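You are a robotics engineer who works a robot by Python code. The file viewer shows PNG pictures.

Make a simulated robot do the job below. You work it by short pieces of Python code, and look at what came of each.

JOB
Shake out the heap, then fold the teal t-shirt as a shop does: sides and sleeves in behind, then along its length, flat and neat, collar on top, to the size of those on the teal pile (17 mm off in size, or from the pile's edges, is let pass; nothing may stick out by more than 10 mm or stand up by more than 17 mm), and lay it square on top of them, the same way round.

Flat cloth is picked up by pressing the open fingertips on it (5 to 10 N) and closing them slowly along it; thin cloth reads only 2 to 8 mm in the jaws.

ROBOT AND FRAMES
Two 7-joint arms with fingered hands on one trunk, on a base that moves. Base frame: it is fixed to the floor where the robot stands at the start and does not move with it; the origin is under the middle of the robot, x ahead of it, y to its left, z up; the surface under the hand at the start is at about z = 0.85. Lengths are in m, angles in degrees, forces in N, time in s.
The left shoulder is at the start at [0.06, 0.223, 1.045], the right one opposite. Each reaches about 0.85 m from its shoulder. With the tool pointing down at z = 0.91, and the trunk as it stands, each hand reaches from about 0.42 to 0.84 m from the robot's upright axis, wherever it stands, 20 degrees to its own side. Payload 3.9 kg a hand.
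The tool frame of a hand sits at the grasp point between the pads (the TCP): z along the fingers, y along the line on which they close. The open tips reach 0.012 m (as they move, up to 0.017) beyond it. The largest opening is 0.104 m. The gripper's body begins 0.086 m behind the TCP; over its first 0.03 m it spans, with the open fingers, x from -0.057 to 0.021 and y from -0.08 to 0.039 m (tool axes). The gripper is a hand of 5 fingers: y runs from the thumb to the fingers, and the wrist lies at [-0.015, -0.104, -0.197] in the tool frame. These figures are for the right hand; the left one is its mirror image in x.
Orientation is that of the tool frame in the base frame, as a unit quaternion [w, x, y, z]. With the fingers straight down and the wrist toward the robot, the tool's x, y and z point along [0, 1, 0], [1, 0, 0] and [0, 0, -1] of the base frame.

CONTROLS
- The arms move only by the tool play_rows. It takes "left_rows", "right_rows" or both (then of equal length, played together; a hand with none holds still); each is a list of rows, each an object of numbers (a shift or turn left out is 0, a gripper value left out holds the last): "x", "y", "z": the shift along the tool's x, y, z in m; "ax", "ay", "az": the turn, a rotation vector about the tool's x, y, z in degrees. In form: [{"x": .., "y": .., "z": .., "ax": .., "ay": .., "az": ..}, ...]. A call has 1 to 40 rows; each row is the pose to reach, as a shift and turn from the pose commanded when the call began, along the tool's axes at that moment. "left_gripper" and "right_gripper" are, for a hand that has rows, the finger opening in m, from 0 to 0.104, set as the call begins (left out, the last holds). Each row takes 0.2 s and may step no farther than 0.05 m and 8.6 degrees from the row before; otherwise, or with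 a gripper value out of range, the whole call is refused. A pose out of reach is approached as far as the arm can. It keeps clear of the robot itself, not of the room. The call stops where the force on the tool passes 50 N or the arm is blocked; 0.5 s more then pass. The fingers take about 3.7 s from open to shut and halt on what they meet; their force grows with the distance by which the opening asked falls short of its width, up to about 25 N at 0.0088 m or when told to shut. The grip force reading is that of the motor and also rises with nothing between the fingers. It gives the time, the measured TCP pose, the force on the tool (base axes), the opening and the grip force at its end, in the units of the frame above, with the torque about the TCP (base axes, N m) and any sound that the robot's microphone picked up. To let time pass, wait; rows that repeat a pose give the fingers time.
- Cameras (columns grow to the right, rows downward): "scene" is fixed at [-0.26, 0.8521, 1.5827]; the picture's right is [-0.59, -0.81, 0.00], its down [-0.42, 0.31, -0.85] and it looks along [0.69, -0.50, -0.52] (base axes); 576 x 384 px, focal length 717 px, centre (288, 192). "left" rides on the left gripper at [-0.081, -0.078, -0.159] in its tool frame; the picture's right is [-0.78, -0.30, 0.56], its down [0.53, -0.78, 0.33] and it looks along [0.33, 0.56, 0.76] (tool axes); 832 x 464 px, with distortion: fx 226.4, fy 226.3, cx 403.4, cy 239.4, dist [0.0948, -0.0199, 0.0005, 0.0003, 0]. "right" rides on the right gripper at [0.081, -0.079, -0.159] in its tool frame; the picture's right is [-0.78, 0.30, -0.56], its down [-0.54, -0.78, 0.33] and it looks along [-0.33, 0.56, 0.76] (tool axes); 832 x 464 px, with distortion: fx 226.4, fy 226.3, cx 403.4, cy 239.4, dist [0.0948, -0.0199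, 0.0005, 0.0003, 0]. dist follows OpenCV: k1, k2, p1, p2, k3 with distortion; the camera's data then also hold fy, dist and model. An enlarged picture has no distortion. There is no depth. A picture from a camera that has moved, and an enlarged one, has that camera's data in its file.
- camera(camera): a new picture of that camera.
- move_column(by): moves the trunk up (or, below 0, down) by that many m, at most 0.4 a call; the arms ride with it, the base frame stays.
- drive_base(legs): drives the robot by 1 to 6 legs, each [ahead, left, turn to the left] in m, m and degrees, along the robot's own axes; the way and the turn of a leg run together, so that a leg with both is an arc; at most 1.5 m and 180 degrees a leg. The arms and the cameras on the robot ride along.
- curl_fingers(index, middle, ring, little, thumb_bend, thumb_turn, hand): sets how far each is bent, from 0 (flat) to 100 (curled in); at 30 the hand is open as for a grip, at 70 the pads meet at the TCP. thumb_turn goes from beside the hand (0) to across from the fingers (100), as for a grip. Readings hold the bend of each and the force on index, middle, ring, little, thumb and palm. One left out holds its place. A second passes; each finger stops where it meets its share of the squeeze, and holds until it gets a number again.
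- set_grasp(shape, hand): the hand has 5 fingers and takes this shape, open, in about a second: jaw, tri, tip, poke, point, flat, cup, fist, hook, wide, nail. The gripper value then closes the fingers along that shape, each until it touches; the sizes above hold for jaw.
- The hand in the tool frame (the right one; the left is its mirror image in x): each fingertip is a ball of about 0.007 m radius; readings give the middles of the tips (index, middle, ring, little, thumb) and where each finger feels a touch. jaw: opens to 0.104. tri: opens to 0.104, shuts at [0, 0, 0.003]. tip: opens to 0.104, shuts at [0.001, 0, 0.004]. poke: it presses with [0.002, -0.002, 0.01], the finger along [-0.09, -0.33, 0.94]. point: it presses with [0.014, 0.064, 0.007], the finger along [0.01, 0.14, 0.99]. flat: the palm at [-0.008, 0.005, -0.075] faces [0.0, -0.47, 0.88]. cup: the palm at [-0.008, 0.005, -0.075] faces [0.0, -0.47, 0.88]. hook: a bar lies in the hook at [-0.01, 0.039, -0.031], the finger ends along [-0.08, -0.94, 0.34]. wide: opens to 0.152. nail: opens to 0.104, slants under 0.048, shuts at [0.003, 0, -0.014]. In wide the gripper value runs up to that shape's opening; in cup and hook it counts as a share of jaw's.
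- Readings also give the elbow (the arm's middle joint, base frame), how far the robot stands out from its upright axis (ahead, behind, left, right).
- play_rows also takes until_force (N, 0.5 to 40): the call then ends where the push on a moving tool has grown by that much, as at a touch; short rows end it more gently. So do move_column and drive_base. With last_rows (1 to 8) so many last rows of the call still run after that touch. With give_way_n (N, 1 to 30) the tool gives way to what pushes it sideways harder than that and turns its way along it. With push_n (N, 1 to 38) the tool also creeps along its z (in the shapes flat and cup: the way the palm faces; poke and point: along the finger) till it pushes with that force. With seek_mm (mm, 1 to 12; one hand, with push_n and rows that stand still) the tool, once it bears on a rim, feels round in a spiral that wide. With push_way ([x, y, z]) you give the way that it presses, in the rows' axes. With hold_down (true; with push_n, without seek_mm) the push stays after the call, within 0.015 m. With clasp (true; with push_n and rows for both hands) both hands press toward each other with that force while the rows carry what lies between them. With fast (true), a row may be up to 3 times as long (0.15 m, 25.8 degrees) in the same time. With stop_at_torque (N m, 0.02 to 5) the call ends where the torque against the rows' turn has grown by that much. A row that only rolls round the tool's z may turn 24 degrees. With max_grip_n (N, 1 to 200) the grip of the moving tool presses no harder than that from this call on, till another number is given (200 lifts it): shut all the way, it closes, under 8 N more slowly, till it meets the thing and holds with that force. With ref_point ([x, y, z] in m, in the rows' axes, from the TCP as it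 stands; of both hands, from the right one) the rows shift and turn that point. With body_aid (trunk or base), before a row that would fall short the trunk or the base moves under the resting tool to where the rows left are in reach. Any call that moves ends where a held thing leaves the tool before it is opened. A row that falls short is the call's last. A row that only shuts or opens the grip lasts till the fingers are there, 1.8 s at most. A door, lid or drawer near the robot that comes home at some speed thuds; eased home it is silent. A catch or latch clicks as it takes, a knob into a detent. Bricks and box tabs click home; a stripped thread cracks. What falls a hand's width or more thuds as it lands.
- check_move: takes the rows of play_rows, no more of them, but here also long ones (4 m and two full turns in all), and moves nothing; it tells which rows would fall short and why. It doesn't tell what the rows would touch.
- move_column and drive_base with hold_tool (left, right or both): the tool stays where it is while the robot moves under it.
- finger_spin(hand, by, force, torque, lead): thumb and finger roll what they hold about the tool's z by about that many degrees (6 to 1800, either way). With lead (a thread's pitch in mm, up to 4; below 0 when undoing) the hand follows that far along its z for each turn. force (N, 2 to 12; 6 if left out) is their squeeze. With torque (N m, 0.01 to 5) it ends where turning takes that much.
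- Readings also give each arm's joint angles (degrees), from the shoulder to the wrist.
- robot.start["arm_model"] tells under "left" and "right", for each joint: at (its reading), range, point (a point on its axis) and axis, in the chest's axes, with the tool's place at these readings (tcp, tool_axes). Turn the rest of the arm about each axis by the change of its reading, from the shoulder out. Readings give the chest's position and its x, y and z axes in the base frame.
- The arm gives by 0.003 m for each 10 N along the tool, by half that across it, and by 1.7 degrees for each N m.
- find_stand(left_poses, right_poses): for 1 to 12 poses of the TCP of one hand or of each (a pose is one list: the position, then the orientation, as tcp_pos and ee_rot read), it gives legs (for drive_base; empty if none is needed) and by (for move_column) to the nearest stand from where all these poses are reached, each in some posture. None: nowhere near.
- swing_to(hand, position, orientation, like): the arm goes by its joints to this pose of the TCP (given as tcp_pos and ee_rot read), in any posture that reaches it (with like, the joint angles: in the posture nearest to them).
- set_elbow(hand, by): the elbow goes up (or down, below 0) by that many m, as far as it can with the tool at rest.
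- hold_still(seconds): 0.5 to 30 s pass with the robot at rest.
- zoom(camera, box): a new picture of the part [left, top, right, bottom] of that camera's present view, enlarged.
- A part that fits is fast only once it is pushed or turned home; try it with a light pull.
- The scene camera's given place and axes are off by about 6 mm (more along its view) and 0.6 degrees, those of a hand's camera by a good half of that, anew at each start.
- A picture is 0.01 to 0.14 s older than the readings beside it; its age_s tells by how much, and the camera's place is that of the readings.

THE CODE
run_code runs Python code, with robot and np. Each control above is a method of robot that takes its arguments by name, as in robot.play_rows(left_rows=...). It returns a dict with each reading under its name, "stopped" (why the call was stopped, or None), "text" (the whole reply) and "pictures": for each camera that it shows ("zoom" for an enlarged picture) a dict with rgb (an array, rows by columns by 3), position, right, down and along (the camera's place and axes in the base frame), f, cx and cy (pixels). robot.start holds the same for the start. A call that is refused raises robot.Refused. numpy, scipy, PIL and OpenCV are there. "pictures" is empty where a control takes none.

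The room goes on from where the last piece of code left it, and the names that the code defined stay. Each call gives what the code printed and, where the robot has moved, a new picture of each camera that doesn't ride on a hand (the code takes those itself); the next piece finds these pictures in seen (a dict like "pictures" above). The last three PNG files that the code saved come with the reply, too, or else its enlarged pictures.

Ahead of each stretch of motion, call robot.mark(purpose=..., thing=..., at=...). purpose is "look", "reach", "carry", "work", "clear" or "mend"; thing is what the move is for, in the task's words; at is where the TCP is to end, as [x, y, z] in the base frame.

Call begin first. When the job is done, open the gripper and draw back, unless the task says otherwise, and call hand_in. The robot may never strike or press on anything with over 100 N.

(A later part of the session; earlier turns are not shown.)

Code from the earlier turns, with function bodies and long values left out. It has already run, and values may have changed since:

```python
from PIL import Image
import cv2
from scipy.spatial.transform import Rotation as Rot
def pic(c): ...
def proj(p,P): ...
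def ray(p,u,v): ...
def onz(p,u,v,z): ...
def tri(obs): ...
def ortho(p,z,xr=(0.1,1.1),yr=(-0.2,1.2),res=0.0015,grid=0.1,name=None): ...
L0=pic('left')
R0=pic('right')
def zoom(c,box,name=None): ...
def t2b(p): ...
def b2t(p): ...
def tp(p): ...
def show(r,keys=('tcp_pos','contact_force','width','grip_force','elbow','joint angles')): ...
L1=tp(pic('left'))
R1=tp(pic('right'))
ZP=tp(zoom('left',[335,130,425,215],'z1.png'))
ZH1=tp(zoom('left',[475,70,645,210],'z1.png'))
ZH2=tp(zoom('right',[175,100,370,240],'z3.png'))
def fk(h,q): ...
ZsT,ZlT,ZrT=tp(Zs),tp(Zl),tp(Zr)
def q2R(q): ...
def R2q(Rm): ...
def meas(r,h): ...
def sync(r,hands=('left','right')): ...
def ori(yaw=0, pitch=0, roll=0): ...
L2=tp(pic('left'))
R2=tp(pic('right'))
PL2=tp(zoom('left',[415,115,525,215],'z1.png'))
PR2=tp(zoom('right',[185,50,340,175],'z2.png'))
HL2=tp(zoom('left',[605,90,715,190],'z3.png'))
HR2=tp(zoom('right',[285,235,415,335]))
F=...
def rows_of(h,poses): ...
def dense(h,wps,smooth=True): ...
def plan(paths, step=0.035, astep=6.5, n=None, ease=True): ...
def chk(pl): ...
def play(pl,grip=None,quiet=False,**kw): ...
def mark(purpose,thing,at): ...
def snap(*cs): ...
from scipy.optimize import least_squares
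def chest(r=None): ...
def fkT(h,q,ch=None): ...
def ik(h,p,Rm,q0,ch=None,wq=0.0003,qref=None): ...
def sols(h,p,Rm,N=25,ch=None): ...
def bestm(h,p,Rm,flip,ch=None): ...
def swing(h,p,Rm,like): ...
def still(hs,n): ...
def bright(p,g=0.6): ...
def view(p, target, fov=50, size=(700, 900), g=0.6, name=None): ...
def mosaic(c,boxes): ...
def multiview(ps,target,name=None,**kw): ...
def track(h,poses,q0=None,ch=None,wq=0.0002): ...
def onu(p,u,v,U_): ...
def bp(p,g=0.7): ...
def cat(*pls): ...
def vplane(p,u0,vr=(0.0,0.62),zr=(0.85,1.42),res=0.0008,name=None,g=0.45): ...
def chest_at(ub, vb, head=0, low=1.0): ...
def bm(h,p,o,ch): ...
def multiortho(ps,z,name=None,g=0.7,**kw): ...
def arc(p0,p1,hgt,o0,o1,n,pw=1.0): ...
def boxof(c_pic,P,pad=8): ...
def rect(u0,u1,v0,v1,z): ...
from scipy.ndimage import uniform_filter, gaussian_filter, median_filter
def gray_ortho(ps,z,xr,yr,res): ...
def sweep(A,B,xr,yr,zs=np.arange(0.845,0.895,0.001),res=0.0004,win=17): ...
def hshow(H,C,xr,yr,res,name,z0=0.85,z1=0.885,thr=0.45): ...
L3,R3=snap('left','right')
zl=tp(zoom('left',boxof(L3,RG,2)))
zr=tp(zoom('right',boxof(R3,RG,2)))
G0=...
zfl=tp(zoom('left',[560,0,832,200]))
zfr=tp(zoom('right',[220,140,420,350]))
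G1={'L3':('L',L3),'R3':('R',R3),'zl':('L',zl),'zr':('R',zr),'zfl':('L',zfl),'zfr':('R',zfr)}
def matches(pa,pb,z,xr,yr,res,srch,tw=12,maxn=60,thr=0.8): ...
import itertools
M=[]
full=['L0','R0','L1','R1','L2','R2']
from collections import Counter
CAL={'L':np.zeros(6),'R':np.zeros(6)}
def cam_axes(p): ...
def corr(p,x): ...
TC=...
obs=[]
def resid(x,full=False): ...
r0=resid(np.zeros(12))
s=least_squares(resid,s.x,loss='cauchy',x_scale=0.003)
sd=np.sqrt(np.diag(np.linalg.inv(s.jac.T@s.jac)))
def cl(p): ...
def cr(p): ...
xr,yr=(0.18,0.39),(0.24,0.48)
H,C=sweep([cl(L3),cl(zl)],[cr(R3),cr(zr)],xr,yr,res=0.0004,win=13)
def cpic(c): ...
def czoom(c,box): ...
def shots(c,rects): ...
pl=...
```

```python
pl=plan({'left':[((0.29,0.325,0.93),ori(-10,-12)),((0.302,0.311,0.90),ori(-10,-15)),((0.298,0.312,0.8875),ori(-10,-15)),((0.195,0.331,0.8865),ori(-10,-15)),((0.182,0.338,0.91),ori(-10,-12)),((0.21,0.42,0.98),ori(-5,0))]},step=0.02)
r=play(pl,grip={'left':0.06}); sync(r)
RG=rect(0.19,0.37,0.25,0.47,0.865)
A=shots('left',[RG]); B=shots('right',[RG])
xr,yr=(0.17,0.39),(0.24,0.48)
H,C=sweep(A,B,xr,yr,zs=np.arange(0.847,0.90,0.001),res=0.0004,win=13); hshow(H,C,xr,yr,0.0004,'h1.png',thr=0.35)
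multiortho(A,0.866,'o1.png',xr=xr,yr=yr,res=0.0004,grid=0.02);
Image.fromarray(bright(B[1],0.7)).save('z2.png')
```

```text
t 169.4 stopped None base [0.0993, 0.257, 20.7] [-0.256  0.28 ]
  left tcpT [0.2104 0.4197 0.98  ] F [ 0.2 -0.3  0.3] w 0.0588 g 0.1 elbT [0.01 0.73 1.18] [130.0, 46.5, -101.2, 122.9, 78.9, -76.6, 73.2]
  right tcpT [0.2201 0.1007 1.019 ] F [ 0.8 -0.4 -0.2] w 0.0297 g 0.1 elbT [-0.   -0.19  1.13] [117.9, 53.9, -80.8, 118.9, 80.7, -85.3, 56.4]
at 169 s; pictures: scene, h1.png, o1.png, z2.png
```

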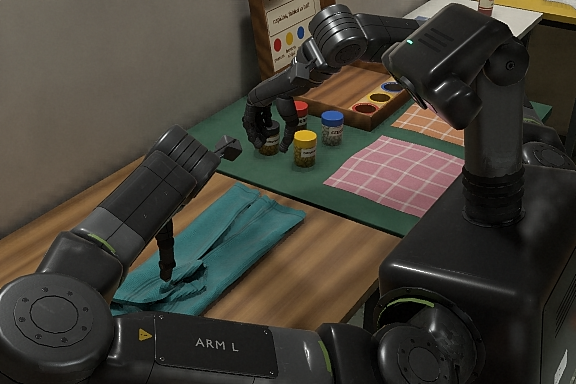

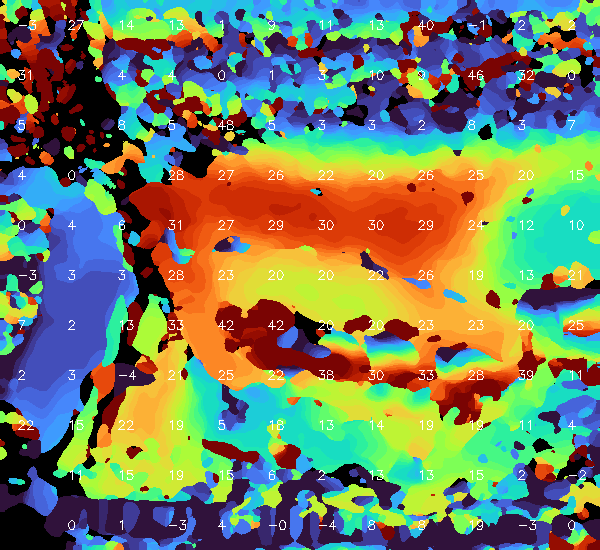

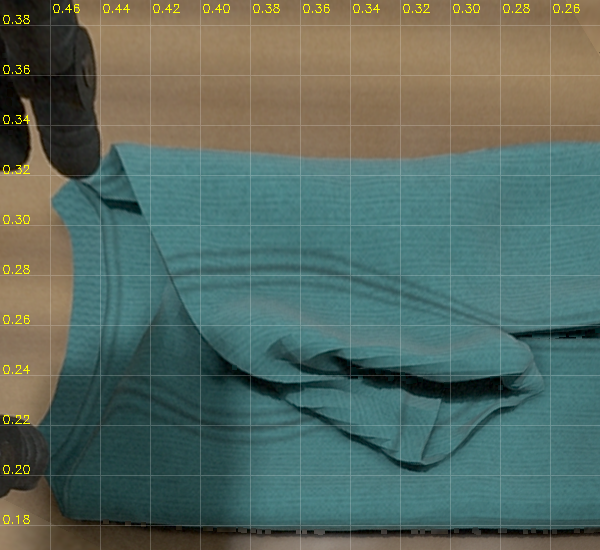

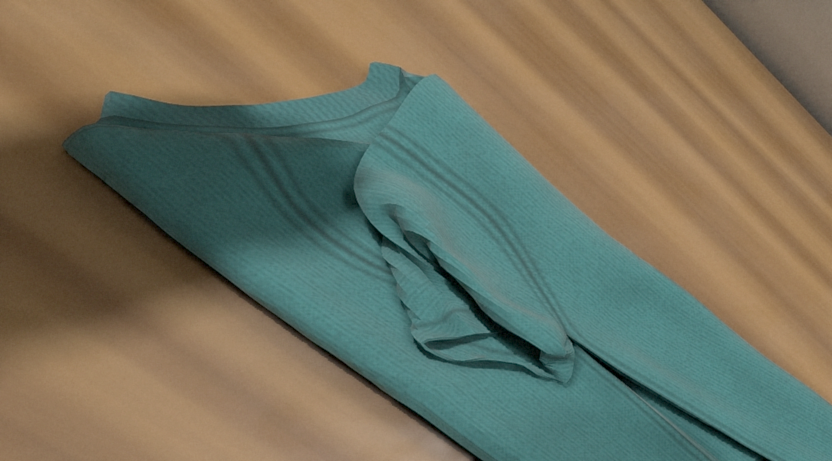

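```python
RG=rect(0.185,0.28,0.25,0.39,0.87)
A=shots('left',[RG]); B=shots('right',[RG])
xr,yr=(0.17,0.29),(0.24,0.40)
H,C=sweep(A,B,xr,yr,zs=np.arange(0.853,0.90,0.001),res=0.00025,win=13)
def hshow(H,C,xr,yr,res,name,z0=0.85,z1=0.895,thr=0.4,st_m=0.02):
    im=cv2.applyColorMap(np.clip((H-z0)/(z1-z0)*255,0,255).astype(np.uint8),cv2.COLORMAP_TURBO)[...,::-1].copy(); im[C<thr]=0
    for x in np.arange(np.ceil(xr[0]/st_m+0.01)*st_m,xr[1]-1e-6,st_m):
        for y in np.arange(np.ceil(yr[0]/st_m+0.01)*st_m,yr[1]-1e-6,st_m):
            i=int((xr[1]-x)/res); j=int((yr[1]-y)/res); k=max(int(0.003/res),3)
            w=(slice(max(i-k,0),i+k),slice(max(j-k,0),j+k)); m=C[w]>thr
            if m.mean()>0.4: cv2.putText(im,f'{(np.median(H[w][m])-0.851)*1000:.0f}',(j-8,i+4),0,0.42,(255,255,255) if np.median(H[w][m])<z0+0.25*(z1-z0) else (0,0,0),1)
    Image.fromarray(im).save(name)
hshow(H,C,xr,yr,0.00025,'h1.png',st_m=0.01)
multiortho(A,0.871,'o1.png',xr=xr,yr=yr,res=0.00025,grid=0.01);
Image.fromarray(np.vstack([bright(A[1],0.65),bright(B[1],0.7)])).save('z2.png')
```

```text
at 169 s; pictures: h1.png, o1.png, z2.png
```

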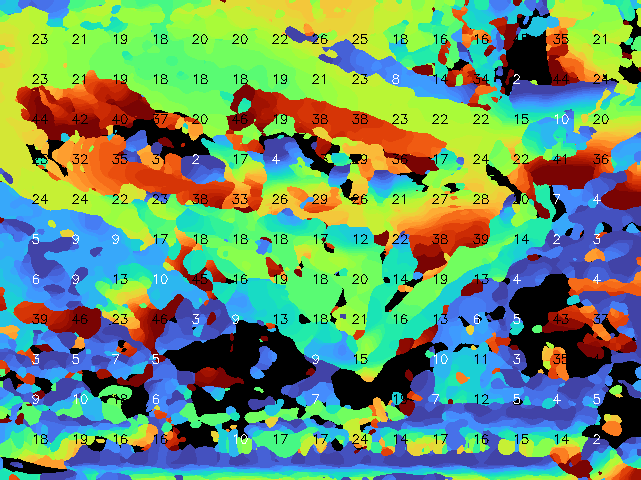

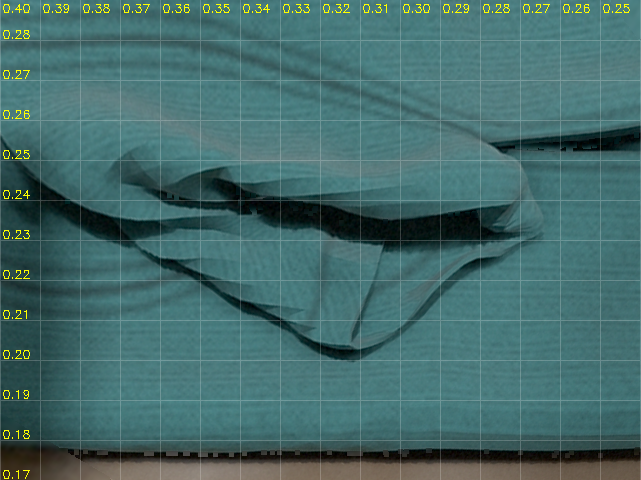

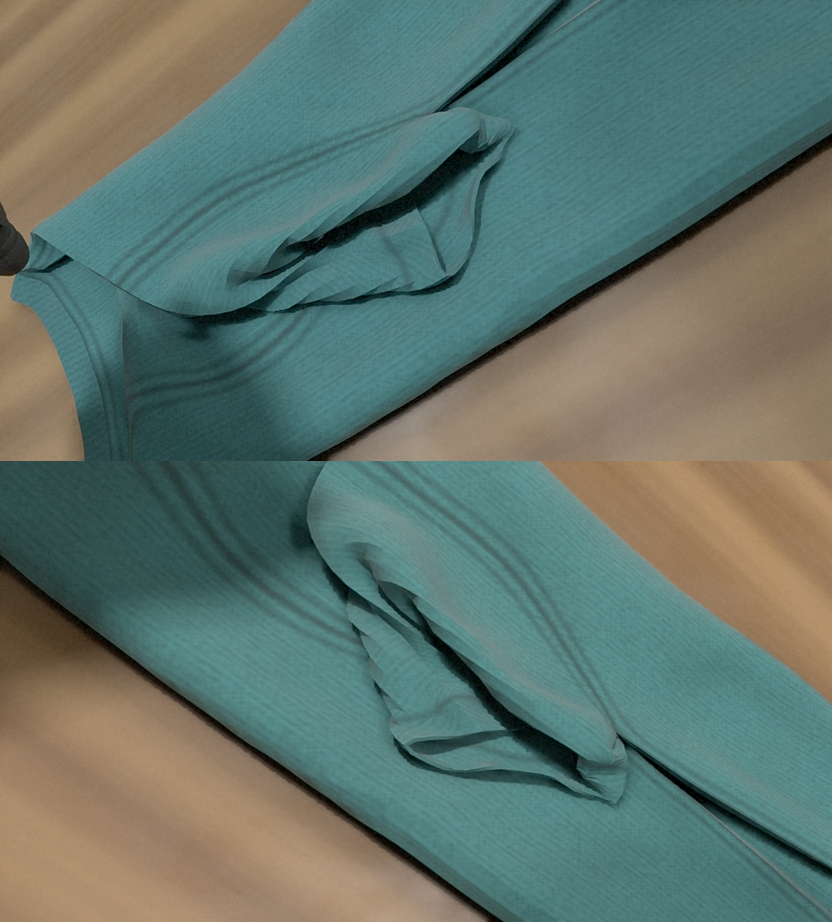

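```python
RGs=[rect(0.17,0.38,0.02,0.18,0.865),rect(0.17,0.38,0.16,0.33,0.865),rect(0.17,0.38,0.31,0.48,0.865)]
A=shots('left',RGs); B=shots('right',RGs)
xr,yr=(0.15,0.40),(0.0,0.50)
H,C=sweep(A,B,xr,yr,zs=np.arange(0.849,0.90,0.001),res=0.0005,win=13); hshow(H,C,xr,yr,0.0005,'h1.png')
multiortho(B+A,0.863,'o1.png',xr=xr,yr=yr,res=0.0005,grid=0.02);
PLc,PRc,ZPc=cl(PL2),cr(PR2),cl(ZP)
xr,yr=(0.28,0.56),(0.53,0.83)
H,C=sweep([PLc],[PRc],xr,yr,zs=np.arange(0.86,0.90,0.001),res=0.0006,win=17); print('pile top',np.percentile(H[C>0.85],[10,50,90]))
multiortho([PLc],float(np.median(H[C>0.85])),'o2.png',xr=xr,yr=yr,res=0.0004,grid=0.02);
for k,v in F.items():
    X,e=tri([({id(PL2):PLc,id(PR2):PRc,id(ZP):ZPc}[id(p)],u_,v_) for p,u_,v_ in v]); print(k,X,np.round(e,4))
```

```text
pile top [0.864 0.884 0.891]
kite top [0.4129 0.6674 0.885 ] [0.0004 0.0008 0.0008]
kite c [0.4082 0.7084 0.8852] [0.0004 0.0006 0.0003]
neck far [0.4853 0.574  0.8784] [0.0006 0.0004 0.0004]
neck near [0.3849 0.5551 0.8821] [0.0005 0.0001 0.0006]
sh near [0.3436 0.5725 0.884 ] [0.0003 0.0002 0.0003]
fold near [0.305  0.7542 0.8863] [0.0008 0.0008]
fold far [0.4712 0.7865 0.8867] [0.0009 0.0004 0.0006]
table corner [0.5949 0.9062 0.8485] [0.0002 0.0002]
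bottom sh near [0.344  0.5657 0.8514] [0.0008 0.001  0.0003]
at 169 s; pictures: h1.png, o1.png, o2.png
```

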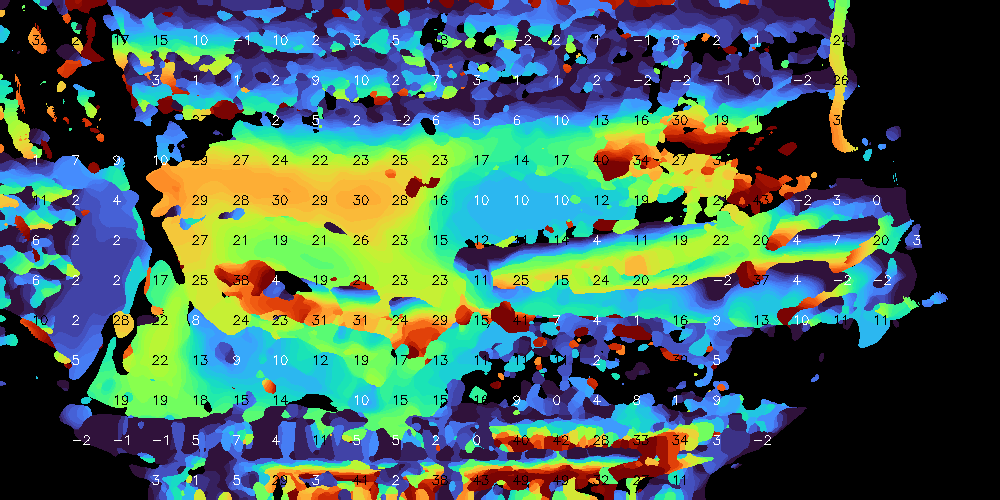

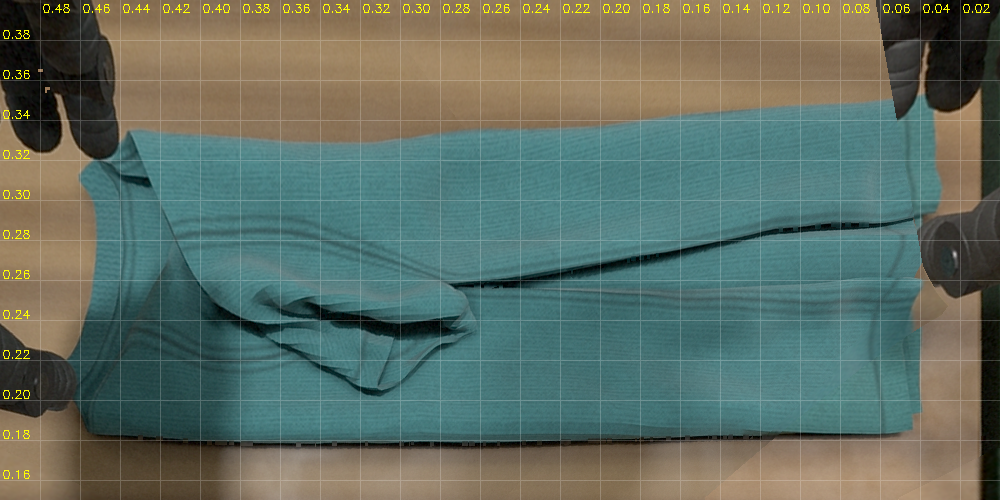

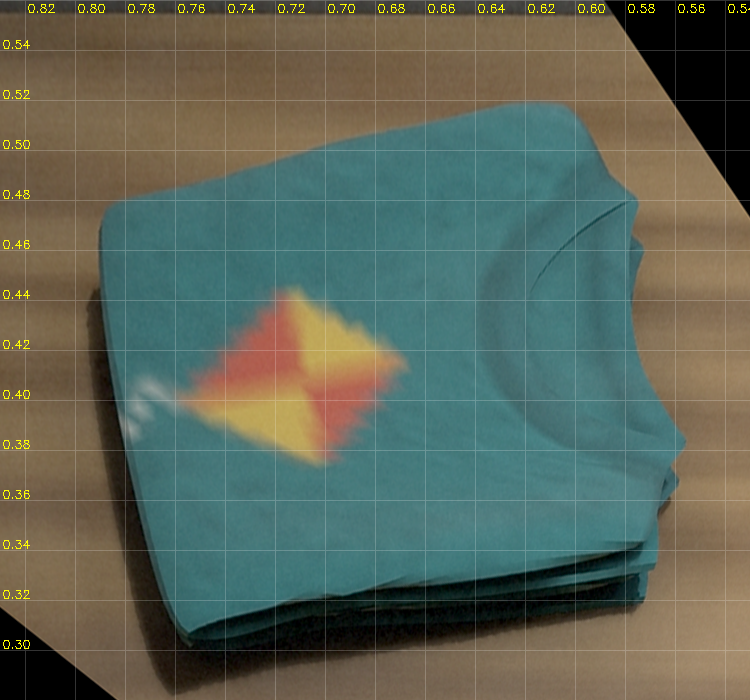

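```python
mark('mend','far sleeve of the teal t-shirt',(0.24,0.308,0.873))
pl=plan({'left':[((0.238,0.315,0.92),ori(-27,0)),((0.239,0.308,0.89),ori(-28,0)),((0.239,0.308,0.873),ori(-28,0))]},step=0.02)
print(len(pl['left']),chk(pl)[:200])
r=play(pl,grip={'left':0.026}); sync(r); print(r['left_fingertips'])
L3,R3=cpic('left'),cpic('right')
RG=rect(0.185,0.33,0.25,0.40,0.87)
A=shots('left',[RG]); B=shots('right',[RG])
Image.fromarray(np.vstack([bright(A[1],0.6),bright(B[1],0.65)])).save('z2.png')
```

```text
11 every row is in reach
left fingertips at the last pose, as now bent (base frame): [[0.59, 0.448, 0.87], [0.592, 0.465, 0.87], [0.594, 0.482, 0.874], [0.598, 0.496, 0.886], [0.516, 0.463, 0.871]]
t 172.3 stopped None base [0.0993, 0.257, 20.7] [-0.256  0.28 ]
  left tcpT [0.2396 0.3069 0.8738] F [-0.2 -0.2  0.6] w 0.024 g 0.0 elbT [0.08 0.66 1.13] [114.5, 31.4, -105.2, 114.0, 65.2, -58.3, 65.4]
  right tcpT [0.2199 0.1002 1.0191] F [ 0.7 -0.2 -0.2] w 0.0297 g 0.0 elbT [-0.   -0.19  1.13] [118.1, 53.9, -80.6, 118.9, 80.9, -85.5, 56.5]
[[-0.0066, 0.0207, 0.0038], [0.0107, 0.0203, 0.0041], [0.0281, 0.0194, 0.0006], [0.0426, 0.0233, -0.0122], [0.0001, -0.0211, 0.0029]]
at 172 s; pictures: scene, z2.png
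```

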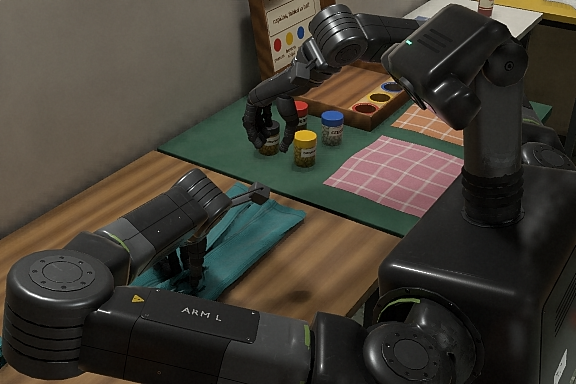

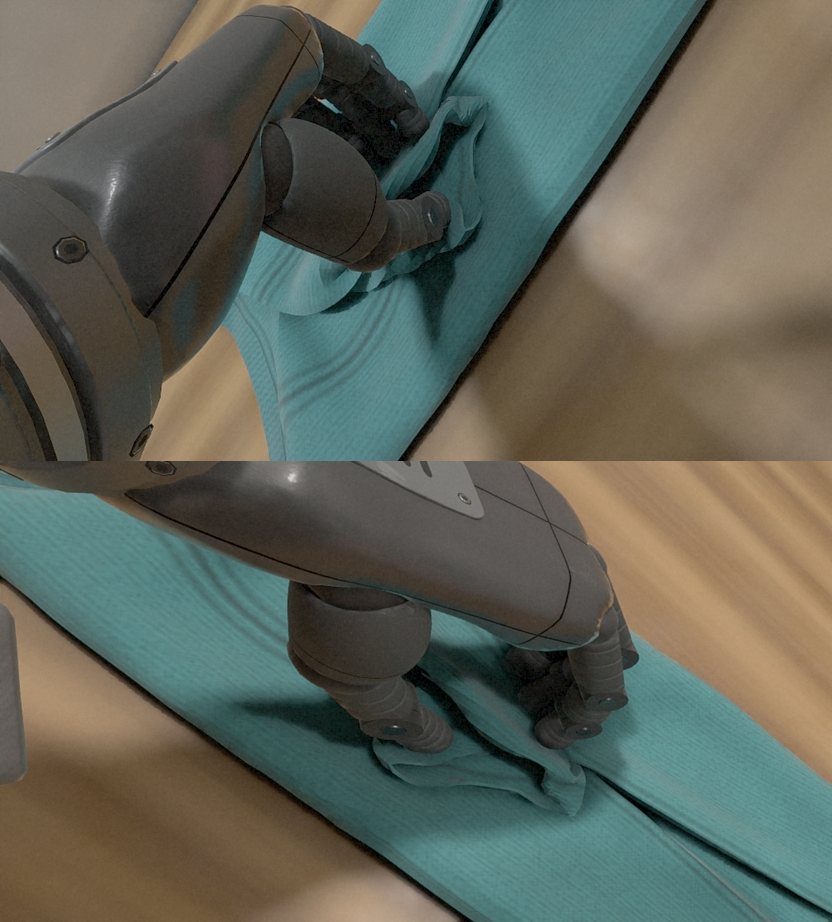

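```python
pl=plan({'left':[((0.255,0.307,0.8725),ori(-24,0))]},n=11,ease=False)
r=play(pl,grip={'left':0.082}); sync(r); print(r['left_fingertips'])
RG=rect(0.175,0.37,0.25,0.42,0.87)
A=shots('left',[RG]); B=shots('right',[RG])
Image.fromarray(np.vstack([bright(A[1],0.6),bright(B[1],0.65)])).save('z2.png')
xr,yr=(0.15,0.40),(0.0,0.50)
multiortho(B,0.863,'o1.png',xr=xr,yr=yr,res=0.0005,grid=0.02);
```

```text
t 174.7 stopped None base [0.0993, 0.257, 20.7] [-0.256  0.28 ]
  left tcpT [0.2552 0.3067 0.8728] F [-0.4 -0.3  0.3] w 0.084 g 0.0 elbT [0.08 0.65 1.13] [114.5, 29.8, -105.9, 110.7, 65.5, -58.8, 67.1]
  right tcpT [0.22   0.1003 1.019 ] F [ 0.6 -0.4 -0.4] w 0.0297 g 0.1 elbT [-0.   -0.19  1.13] [118.0, 53.9, -80.7, 118.9, 80.8, -85.4, 56.5]
[[-0.0053, 0.0488, 0.004], [0.0116, 0.0477, 0.0046], [0.0271, 0.0486, 0.0], [0.0424, 0.0479, -0.0141], [-0.0003, -0.0486, 0.0033]]
at 175 s; pictures: scene, z2.png, o1.png
```

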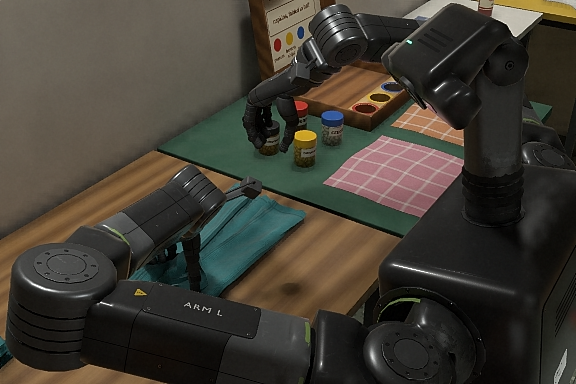

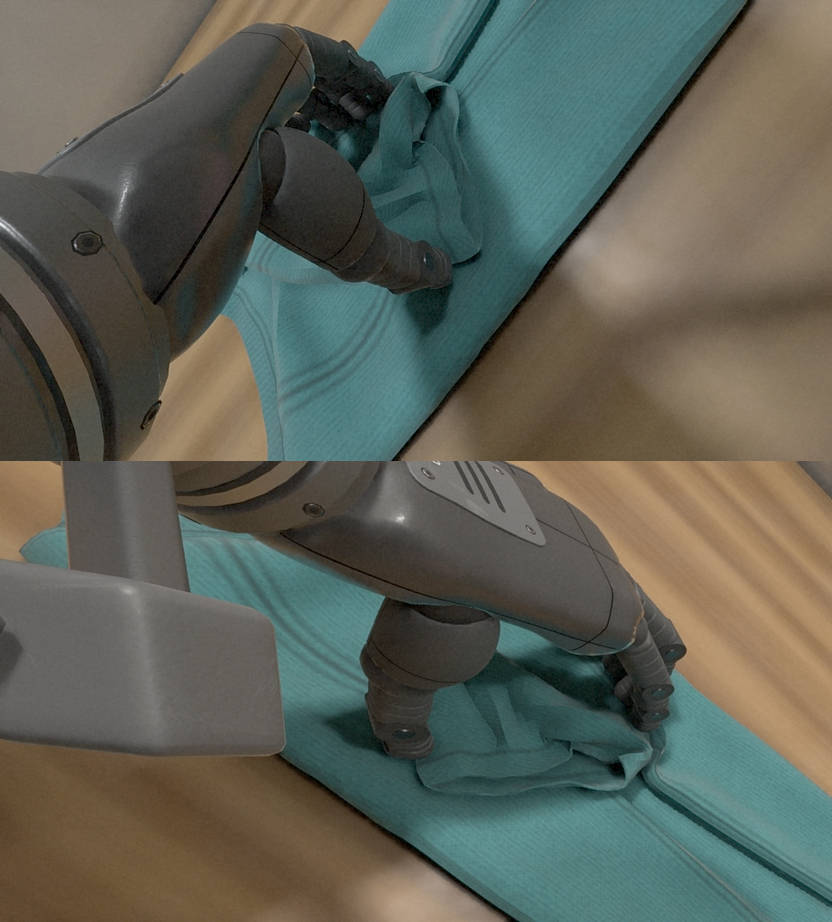

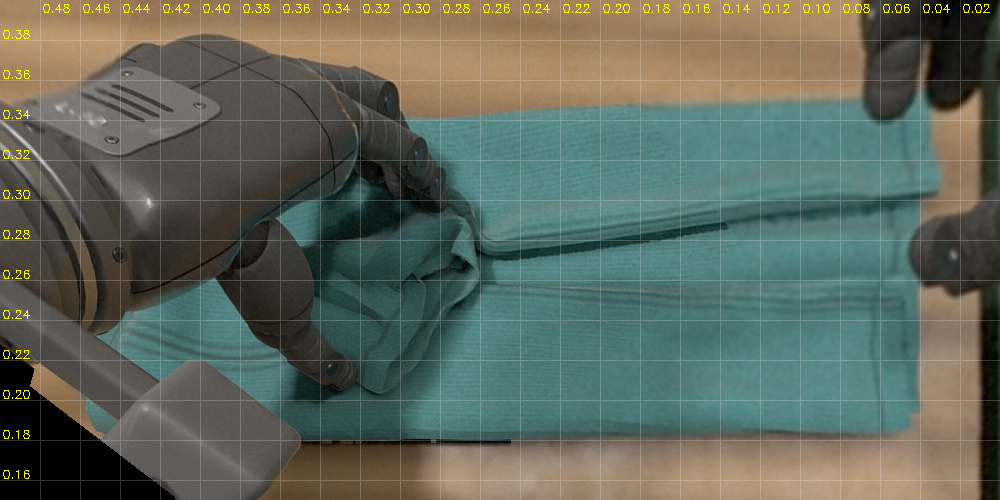

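```python
mark('mend','far sleeve of the teal t-shirt',(0.22,0.42,0.98))
pl=plan({'left':[((0.258,0.307,0.91),ori(-24,0)),((0.22,0.43,0.98),ori(-8,0))]},step=0.03)
r=play(pl); sync(r)
RGs=[rect(0.17,0.38,0.02,0.18,0.865),rect(0.17,0.38,0.16,0.33,0.865),rect(0.17,0.38,0.25,0.48,0.865)]
A=shots('left',RGs); B=shots('right',RGs)
xr,yr=(0.15,0.40),(0.0,0.50)
H,C=sweep(A,B,xr,yr,zs=np.arange(0.849,0.90,0.001),res=0.0005,win=13); hshow(H,C,xr,yr,0.0005,'h1.png')
multiortho(B+A,0.865,'o1.png',xr=xr,yr=yr,res=0.0005,grid=0.02);
Image.fromarray(np.vstack([bright(A[-1],0.6),bright(B[-1],0.65)])).save('z2.png')
```

```text
t 177.2 stopped None base [0.0993, 0.257, 20.7] [-0.256  0.28 ]
  left tcpT [0.2194 0.4304 0.9792] F [-0.2 -0.3  0. ] w 0.084 g 0.0 elbT [-0.    0.74  1.17] [130.4, 49.1, -102.2, 122.0, 79.1, -73.4, 67.8]
  right tcpT [0.22   0.1004 1.019 ] F [ 0.2  0.2 -0.6] w 0.0297 g 0.1 elbT [-0.   -0.2   1.13] [118.1, 54.0, -80.5, 118.7, 81.2, -85.3, 55.7]
at 177 s; pictures: scene, h1.png, o1.png, z2.png
```

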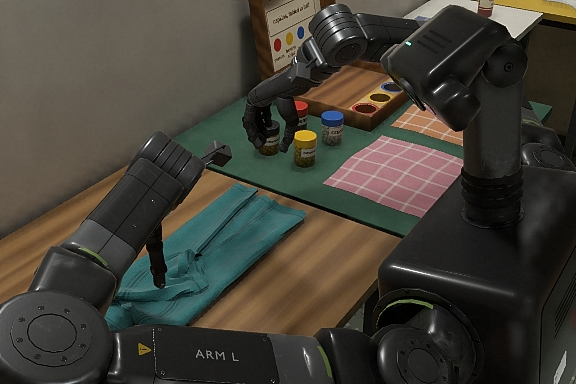

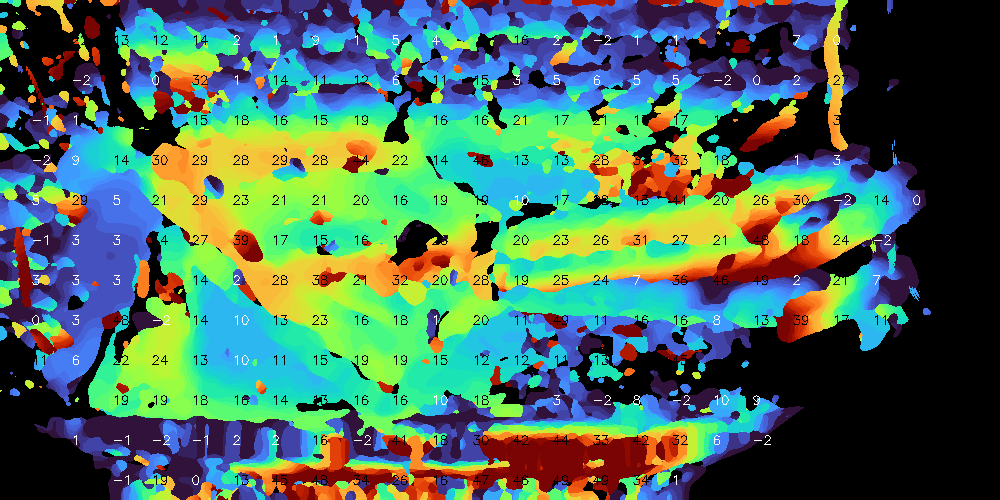

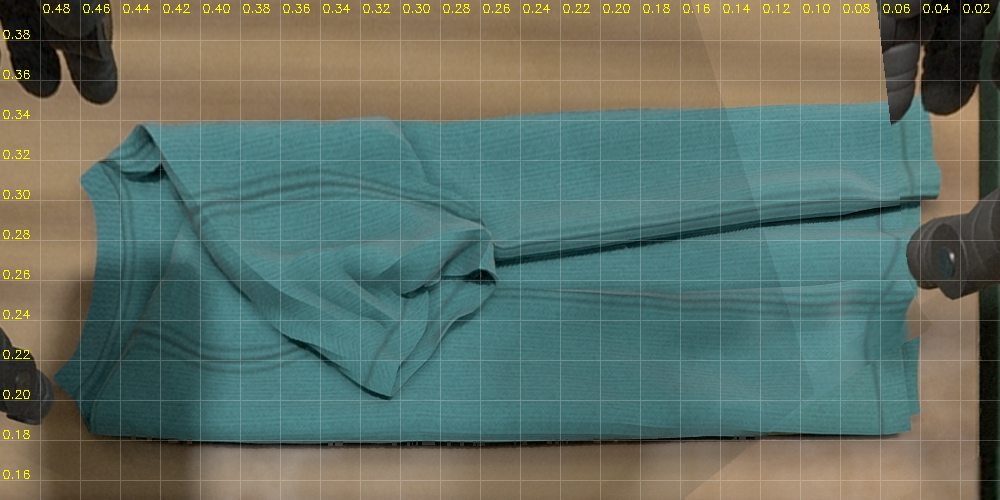

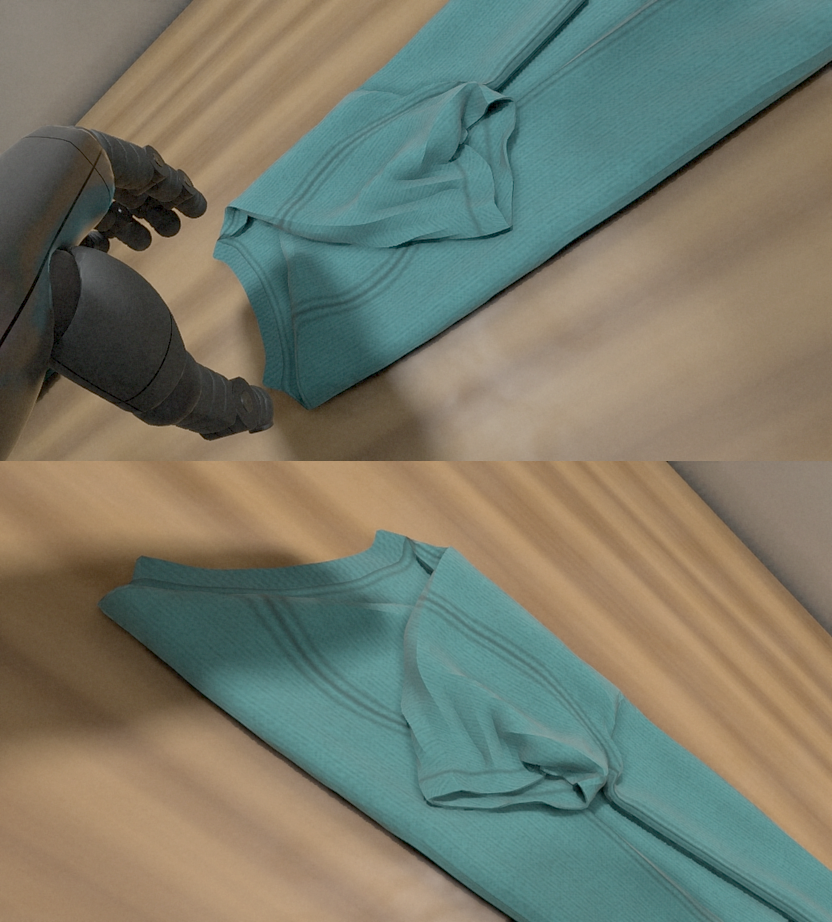

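```python
mark('mend','side folds of the teal t-shirt',(0.267,0.35,0.871))
pl=plan({'left':[((0.26,0.355,0.91),ori(-8,2.5)),((0.26,0.35,0.871),ori(-8,2.5))]},step=0.025)
r=play(pl,grip={'left':0.07})
pl=plan({'left':[((0.267,0.35,0.8705),ori(-8,2.5))]},n=7,ease=False)
r=play(pl,grip={'left':0.104}); print(r['left_fingertips'])
pl=plan({'left':[((0.269,0.35,0.90),ori(-8,2)),((0.24,0.43,0.97),ori(-8,0))]},step=0.03)
r=play(pl); sync(r)
A=shots('left',RGs); B=shots('right',RGs)
xr,yr=(0.15,0.40),(0.0,0.50)
H,C=sweep(A,B,xr,yr,zs=np.arange(0.849,0.90,0.001),res=0.0005,win=13); hshow(H,C,xr,yr,0.0005,'h1.png')
multiortho(B+A,0.865,'o1.png',xr=xr,yr=yr,res=0.0005,grid=0.02);
```

```text
t 179.4 stopped None base [0.0993, 0.257, 20.7] [-0.256  0.28 ]
  left tcpT [0.2598 0.3498 0.8711] F [-0.1 -0.5  0.3] w 0.0714 g 0.0 elbT [0.07 0.67 1.13] [115.9, 33.0, -107.9, 115.5, 58.7, -67.4, 84.1]
  right tcpT [0.2198 0.1    1.019 ] F [ 0.3 -0.1 -0.3] w 0.0297 g 0.0 elbT [-0.   -0.2   1.13] [118.1, 54.0, -80.5, 118.8, 81.2, -85.3, 55.8]
t 180.9 stopped None base [0.0993, 0.257, 20.7] [-0.256  0.28 ]
  left tcpT [0.2669 0.3505 0.8708] F [-0.6 -0.3  0.3] w 0.0936 g 0.0 elbT [0.08 0.67 1.13] [115.6, 32.8, -107.8, 114.1, 58.9, -66.9, 83.0]
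  right tcpT [0.2199 0.1    1.0189] F [ 0.4 -0.1 -0.2] w 0.0297 g 0.1 elbT [-0.   -0.2   1.13] [118.1, 54.0, -80.5, 118.8, 81.2, -85.3, 55.7]
[[-0.0066, 0.0578, 0.003], [0.0114, 0.0586, 0.0041], [0.0287, 0.0587, 0.0005], [0.0441, 0.0542, -0.0166], [0.0005, -0.059, 0.0012]]
t 182.7 stopped None base [0.0993, 0.257, 20.7] [-0.256  0.28 ]
  left tcpT [0.2396 0.4308 0.9705] F [-0.1 -0.4  0.2] w 0.0936 g 0.0 elbT [0.01 0.73 1.17] [129.1, 47.5, -103.9, 118.2, 78.4, -71.2, 66.0]
  right tcpT [0.2199 0.1005 1.019 ] F [ 0.6 -0.3 -0.3] w 0.0297 g 0.2 elbT [-0.   -0.2   1.13] [118.1, 54.0, -80.5, 118.7, 81.2, -85.3, 55.7]
at 183 s; pictures: scene, h1.png, o1.png
```

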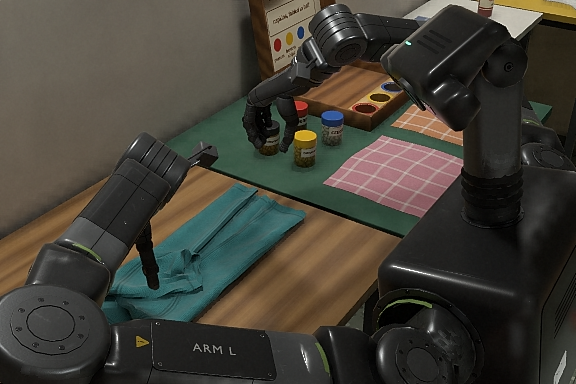

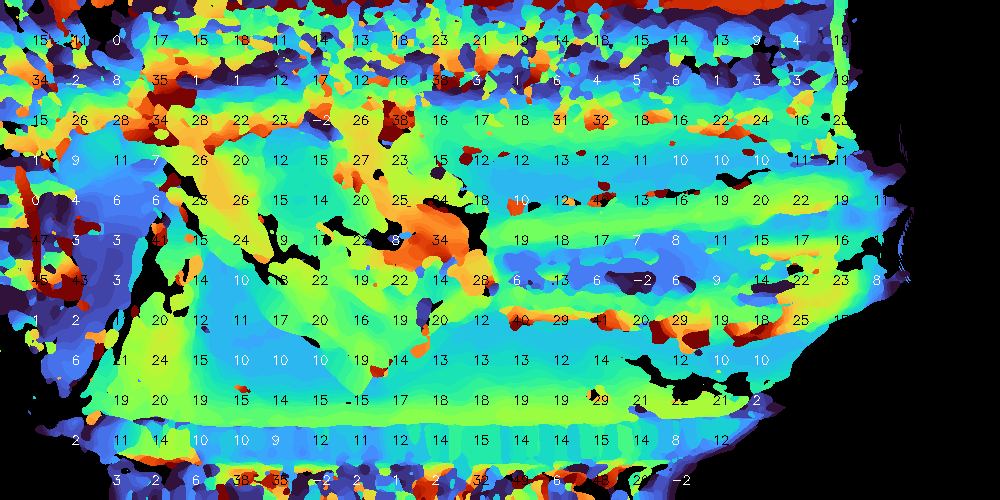

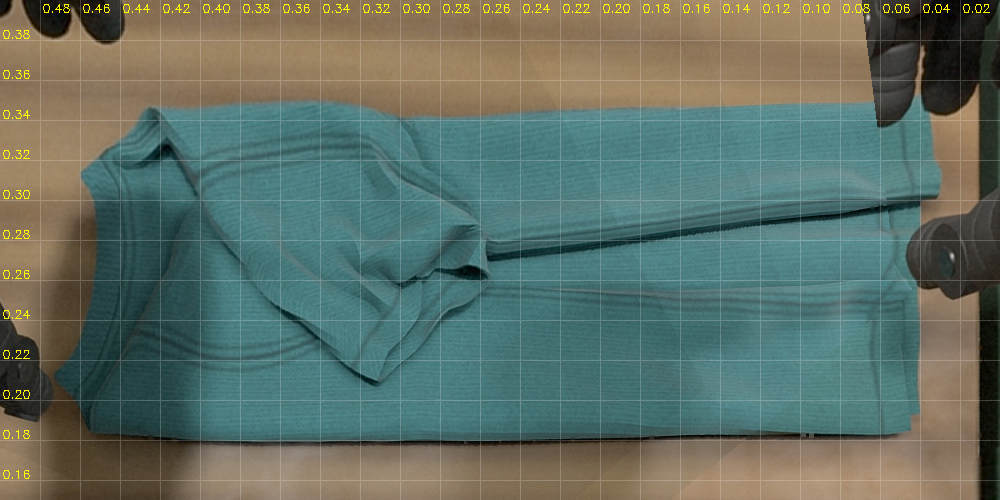

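```python
mark('mend','near fold of the teal t-shirt',(0.175,0.372,0.869))
pl=plan({'left':[((0.197,0.375,0.91),ori(-25,0)),((0.195,0.372,0.8688),ori(-25,0))],'right':[((0.197,0.178,0.92),ori(25,0)),((0.195,0.183,0.8688),ori(25,0))]},step=0.025)
print(chk(pl)[:200])
r=play(pl,grip={'left':0.05,'right':0.05})
pl=plan({'left':[((0.174,0.372,0.8688),ori(-25,0))],'right':[((0.174,0.183,0.8688),ori(25,0))]},n=4,ease=False)
r=play(pl); sync(r)
A=shots('left',RGs); B=shots('right',RGs)
multiortho(B[:1]+A[:1],0.862,'o1.png',xr=xr,yr=yr,res=0.0005,grid=0.02);
```

```text
every row is in reach
left fingertips at the last pose, as now bent (base frame): [[0.547, 0.492, 0.866], [0.549, 0.509, 0.865], [0.55, 0.526, 0.869], [0.548, 0.541, 0.887], [0.431, 0.507, 0.868]]
rig
t 185.8 stopped None base [0.0993, 0.257, 20.7] [-0.256  0.28 ]
  left tcpT [0.1948 0.3714 0.8691] F [-0.1 -0.4  0.2] w 0.0498 g 0.1 elbT [0.04 0.72 1.13] [117.0, 44.0, -108.0, 127.5, 62.1, -60.2, 68.7]
  right tcpT [0.1948 0.1835 0.8683] F [ 0.4 -0.   0.1] w 0.0495 g 0.0 elbT [ 0.04 -0.17  1.07] [101.8, 47.3, -91.1, 128.1, 60.0, -70.1, 61.9]
t 187.1 stopped None base [0.0993, 0.257, 20.7] [-0.256  0.28 ]
  left tcpT [0.1747 0.372  0.8689] F [-0.1 -0.3  0.3] w 0.0498 g 0.0 elbT [0.03 0.72 1.13] [117.0, 44.9, -107.6, 131.6, 60.7, -62.3, 71.7]
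  right tcpT [0.1742 0.183  0.8691] F [ 0.8  0.  -0.3] w 0.0495 g 0.1 elbT [ 0.03 -0.17  1.07] [101.7, 48.3, -90.6, 132.2, 59.2, -72.0, 64.7]
at 187 s; pictures: scene, o1.png
```

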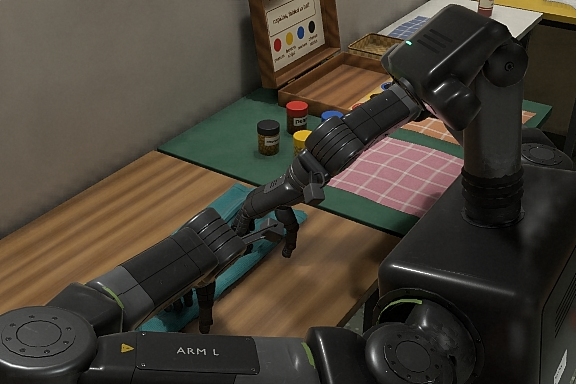

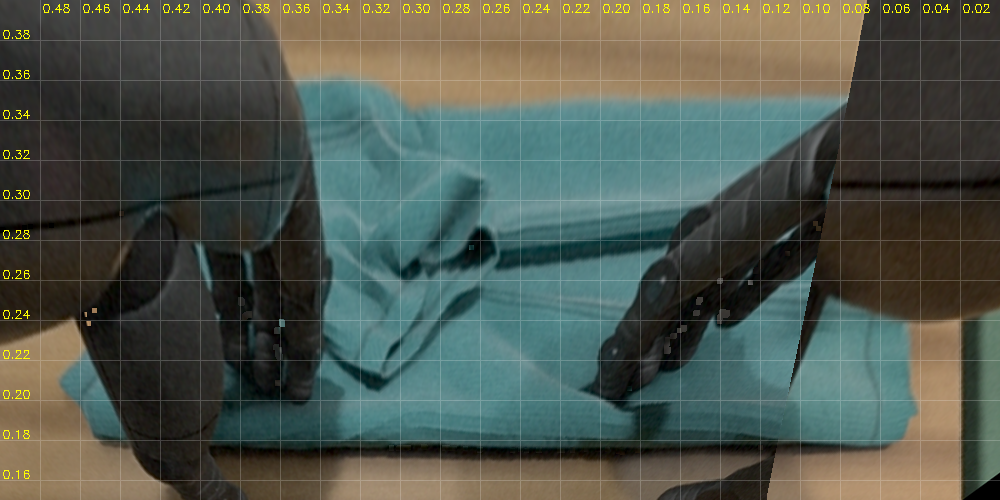

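```python
pl=plan({'left':[((0.161,0.372,0.8688),ori(-25,0))],'right':[((0.161,0.183,0.8688),ori(25,0))]},n=3,ease=False)
r=play(pl)
mark('reach','shoulders of the teal t-shirt',(0.24,0.47,0.98))
pl=plan({'left':[((0.162,0.374,0.90),ori(-25,0)),((0.25,0.48,0.99),ori(-25,0))],'right':[((0.162,0.182,0.90),ori(25,0)),((0.20,0.20,1.0),ori(25,0))]},step=0.03)
print(chk(pl)[:100])
r=play(pl); sync(r)
A=shots('left',RGs); B=shots('right',RGs)
H,C=sweep(A,B,xr,yr,zs=np.arange(0.849,0.90,0.001),res=0.0005,win=13); hshow(H,C,xr,yr,0.0005,'h1.png')
multiortho(A,0.863,'o1.png',xr=xr,yr=yr,res=0.0005,grid=0.02);
multiortho(B,0.863,'o2.png',xr=xr,yr=yr,res=0.0005,grid=0.02);
```

```text
t 188.2 stopped None base [0.0993, 0.257, 20.7] [-0.256  0.28 ]
  left tcpT [0.161  0.3719 0.8688] F [-0.  -0.3  0. ] w 0.0498 g 0.1 elbT [0.03 0.72 1.13] [116.9, 45.4, -107.2, 134.3, 59.9, -63.7, 73.7]
  right tcpT [0.1604 0.1832 0.8691] F [ 0.4 -0.3  0. ] w 0.0495 g 0.1 elbT [ 0.03 -0.17  1.07] [101.6, 48.7, -90.4, 135.0, 58.7, -73.3, 66.6]
every row is in reach
left fingertips at the last pose, as now bent (base frame): [[0.533, 0.615, 0.
t 191.2 stopped None base [0.0993, 0.257, 20.7] [-0.256  0.28 ]
  left tcpT [0.2495 0.4797 0.9892] F [-0.3 -0.4  0.1] w 0.0498 g 0.1 elbT [-0.03  0.77  1.15] [128.9, 57.3, -102.1, 112.3, 90.5, -64.2, 32.8]
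  right tcpT [0.2002 0.2003 0.9993] F [ 0.4 -0.3  0. ] w 0.0495 g 0.1 elbT [ 0.05 -0.15  1.13] [115.4, 42.0, -80.4, 119.9, 80.5, -80.2, 55.8]
at 191 s; pictures: scene, h1.png, o1.png, o2.png
```

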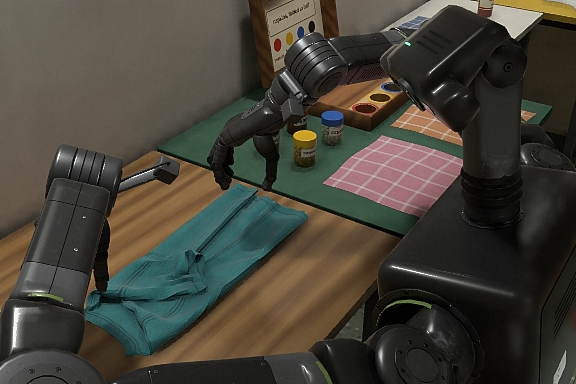

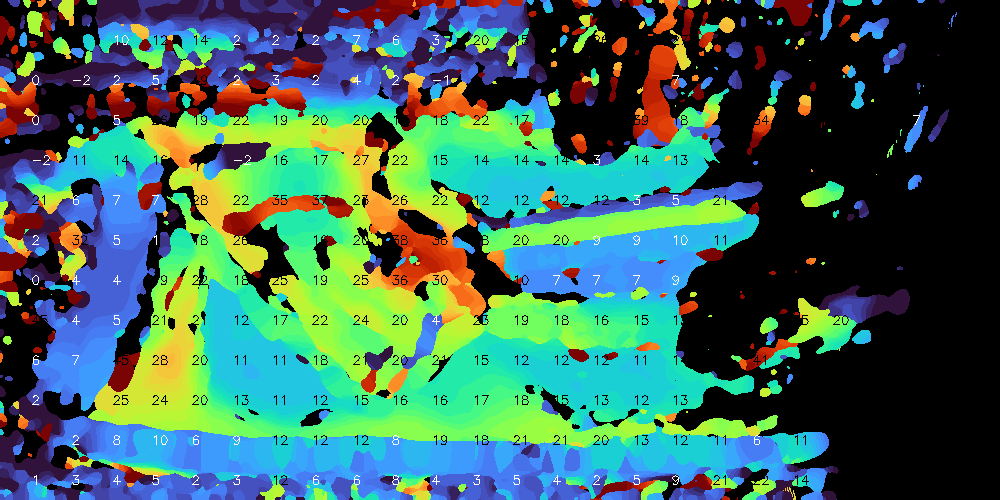

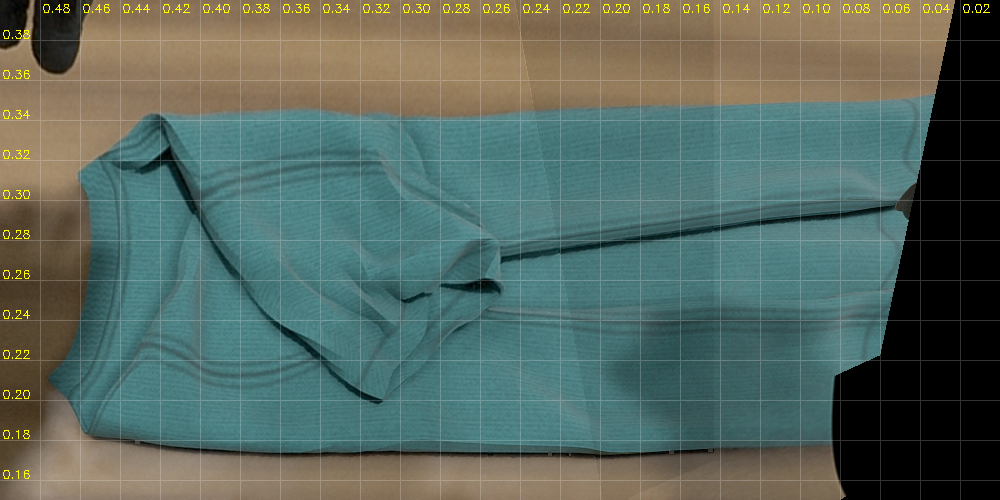

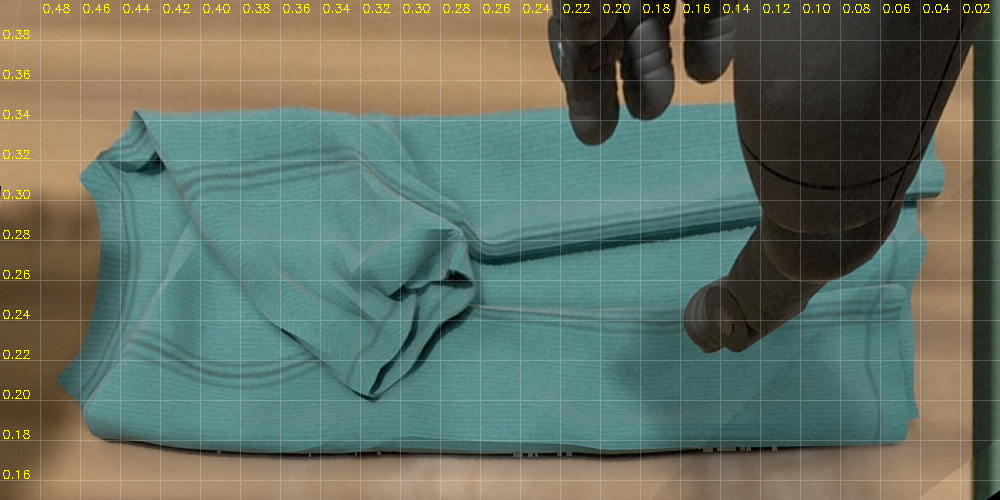

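```python
RG=rect(0.165,0.36,0.38,0.49,0.865)
A=shots('left',[RG]); B=shots('right',[RG])
xr2,yr2=(0.16,0.37),(0.37,0.50)
H,C=sweep(A,B,xr2,yr2,zs=np.arange(0.849,0.89,0.001),res=0.0003,win=13); hshow(H,C,xr2,yr2,0.0003,'h1.png',st_m=0.01)
multiortho(A,0.865,'o1.png',xr=xr2,yr=yr2,res=0.0003,grid=0.01);
Image.fromarray(np.vstack([bright(A[-1],0.6),bright(B[-1],0.65)])).save('z2.png')
def P(p,*o): return (np.array(p,float),ori(*o))
plA=plan({'left':[((0.31,0.46,0.95),ori(-75,0)),((0.326,0.429,0.90),ori(-88,0))],'right':[((0.19,0.40,0.96),ori(70,0)),((0.195,0.457,0.90),ori(85,0))]},step=0.035)
ext={'left':[P((0.326,0.429,0.863),-88),P((0.326,0.48,0.89),-88),P((0.326,0.28,1.04),-78),P((0.33,0.09,0.89),-68)],'right':[P((0.195,0.457,0.863),85),P((0.195,0.497,0.89),85),P((0.195,0.28,1.04),78),P((0.195,0.08,0.89),70)]}
print(len(plA['left']),chk(cat(plA,ext)))
for h in ext:
    for q,e,a in track(h,cat(plA,ext)[h])[-5:]: print(h,q.round(0),round(e,4),fkT(h,q)[2][3].round(2))
```

```text
13 every row is in reach
left fingertips at the last pose, as now bent (base frame): [[0.732, 0.258, 0.889], [0.745, 0.269, 0.889], [0.757, 0.281, 0.893], [0.77, 0.289, 0.905], [0.692, 0.31, 0.889]]
right fingertips at the last pose, as now bent (base frame): [[0.586, 0.262, 0.886], [0.603, 0.262, 0.886], [0.62, 0.262, 0.89], [0.635, 0.265, 0.902], [0.593, 0.197, 0.887]]
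left [104.  37. -90.  70. 123. -73. -59.] 0.0 [0.07 0.68 1.08]
left [100.  37. -91.  70. 122. -69. -61.] 0.0 [0.07 0.68 1.06]
left [102.  41. -90.  68. 124. -76. -65.] 0.0 [0.06 0.7  1.07]
left [118.  17. -90.  62. 124. -72. -33.] 0.0 [0.1  0.58 1.16]
left [ 107.   -9. -100.   48.  113.  -51.  -16.] 0.0 [0.12 0.43 1.1 ]
right [ 98.   3. -81.  83.  91. -62.  -6.] 0.0 [0.13 0.06 1.05]
right [ 95.   3. -84.  83.  88. -59.  -6.] 0.0 [0.13 0.06 1.03]
right [ 98.  -4. -82.  76.  90. -61.  -6.] 0.0 [0.13 0.1  1.05]
right [108.  29. -69.  98. 105. -77.  -4.] 0.0 [ 0.09 -0.08  1.11]
right [ 90.  65. -73. 113. 104. -65. -24.] 0.0 [-0.04 -0.23  1.04]
at 191 s; pictures: scene, h1.png, o1.png, z2.png
```

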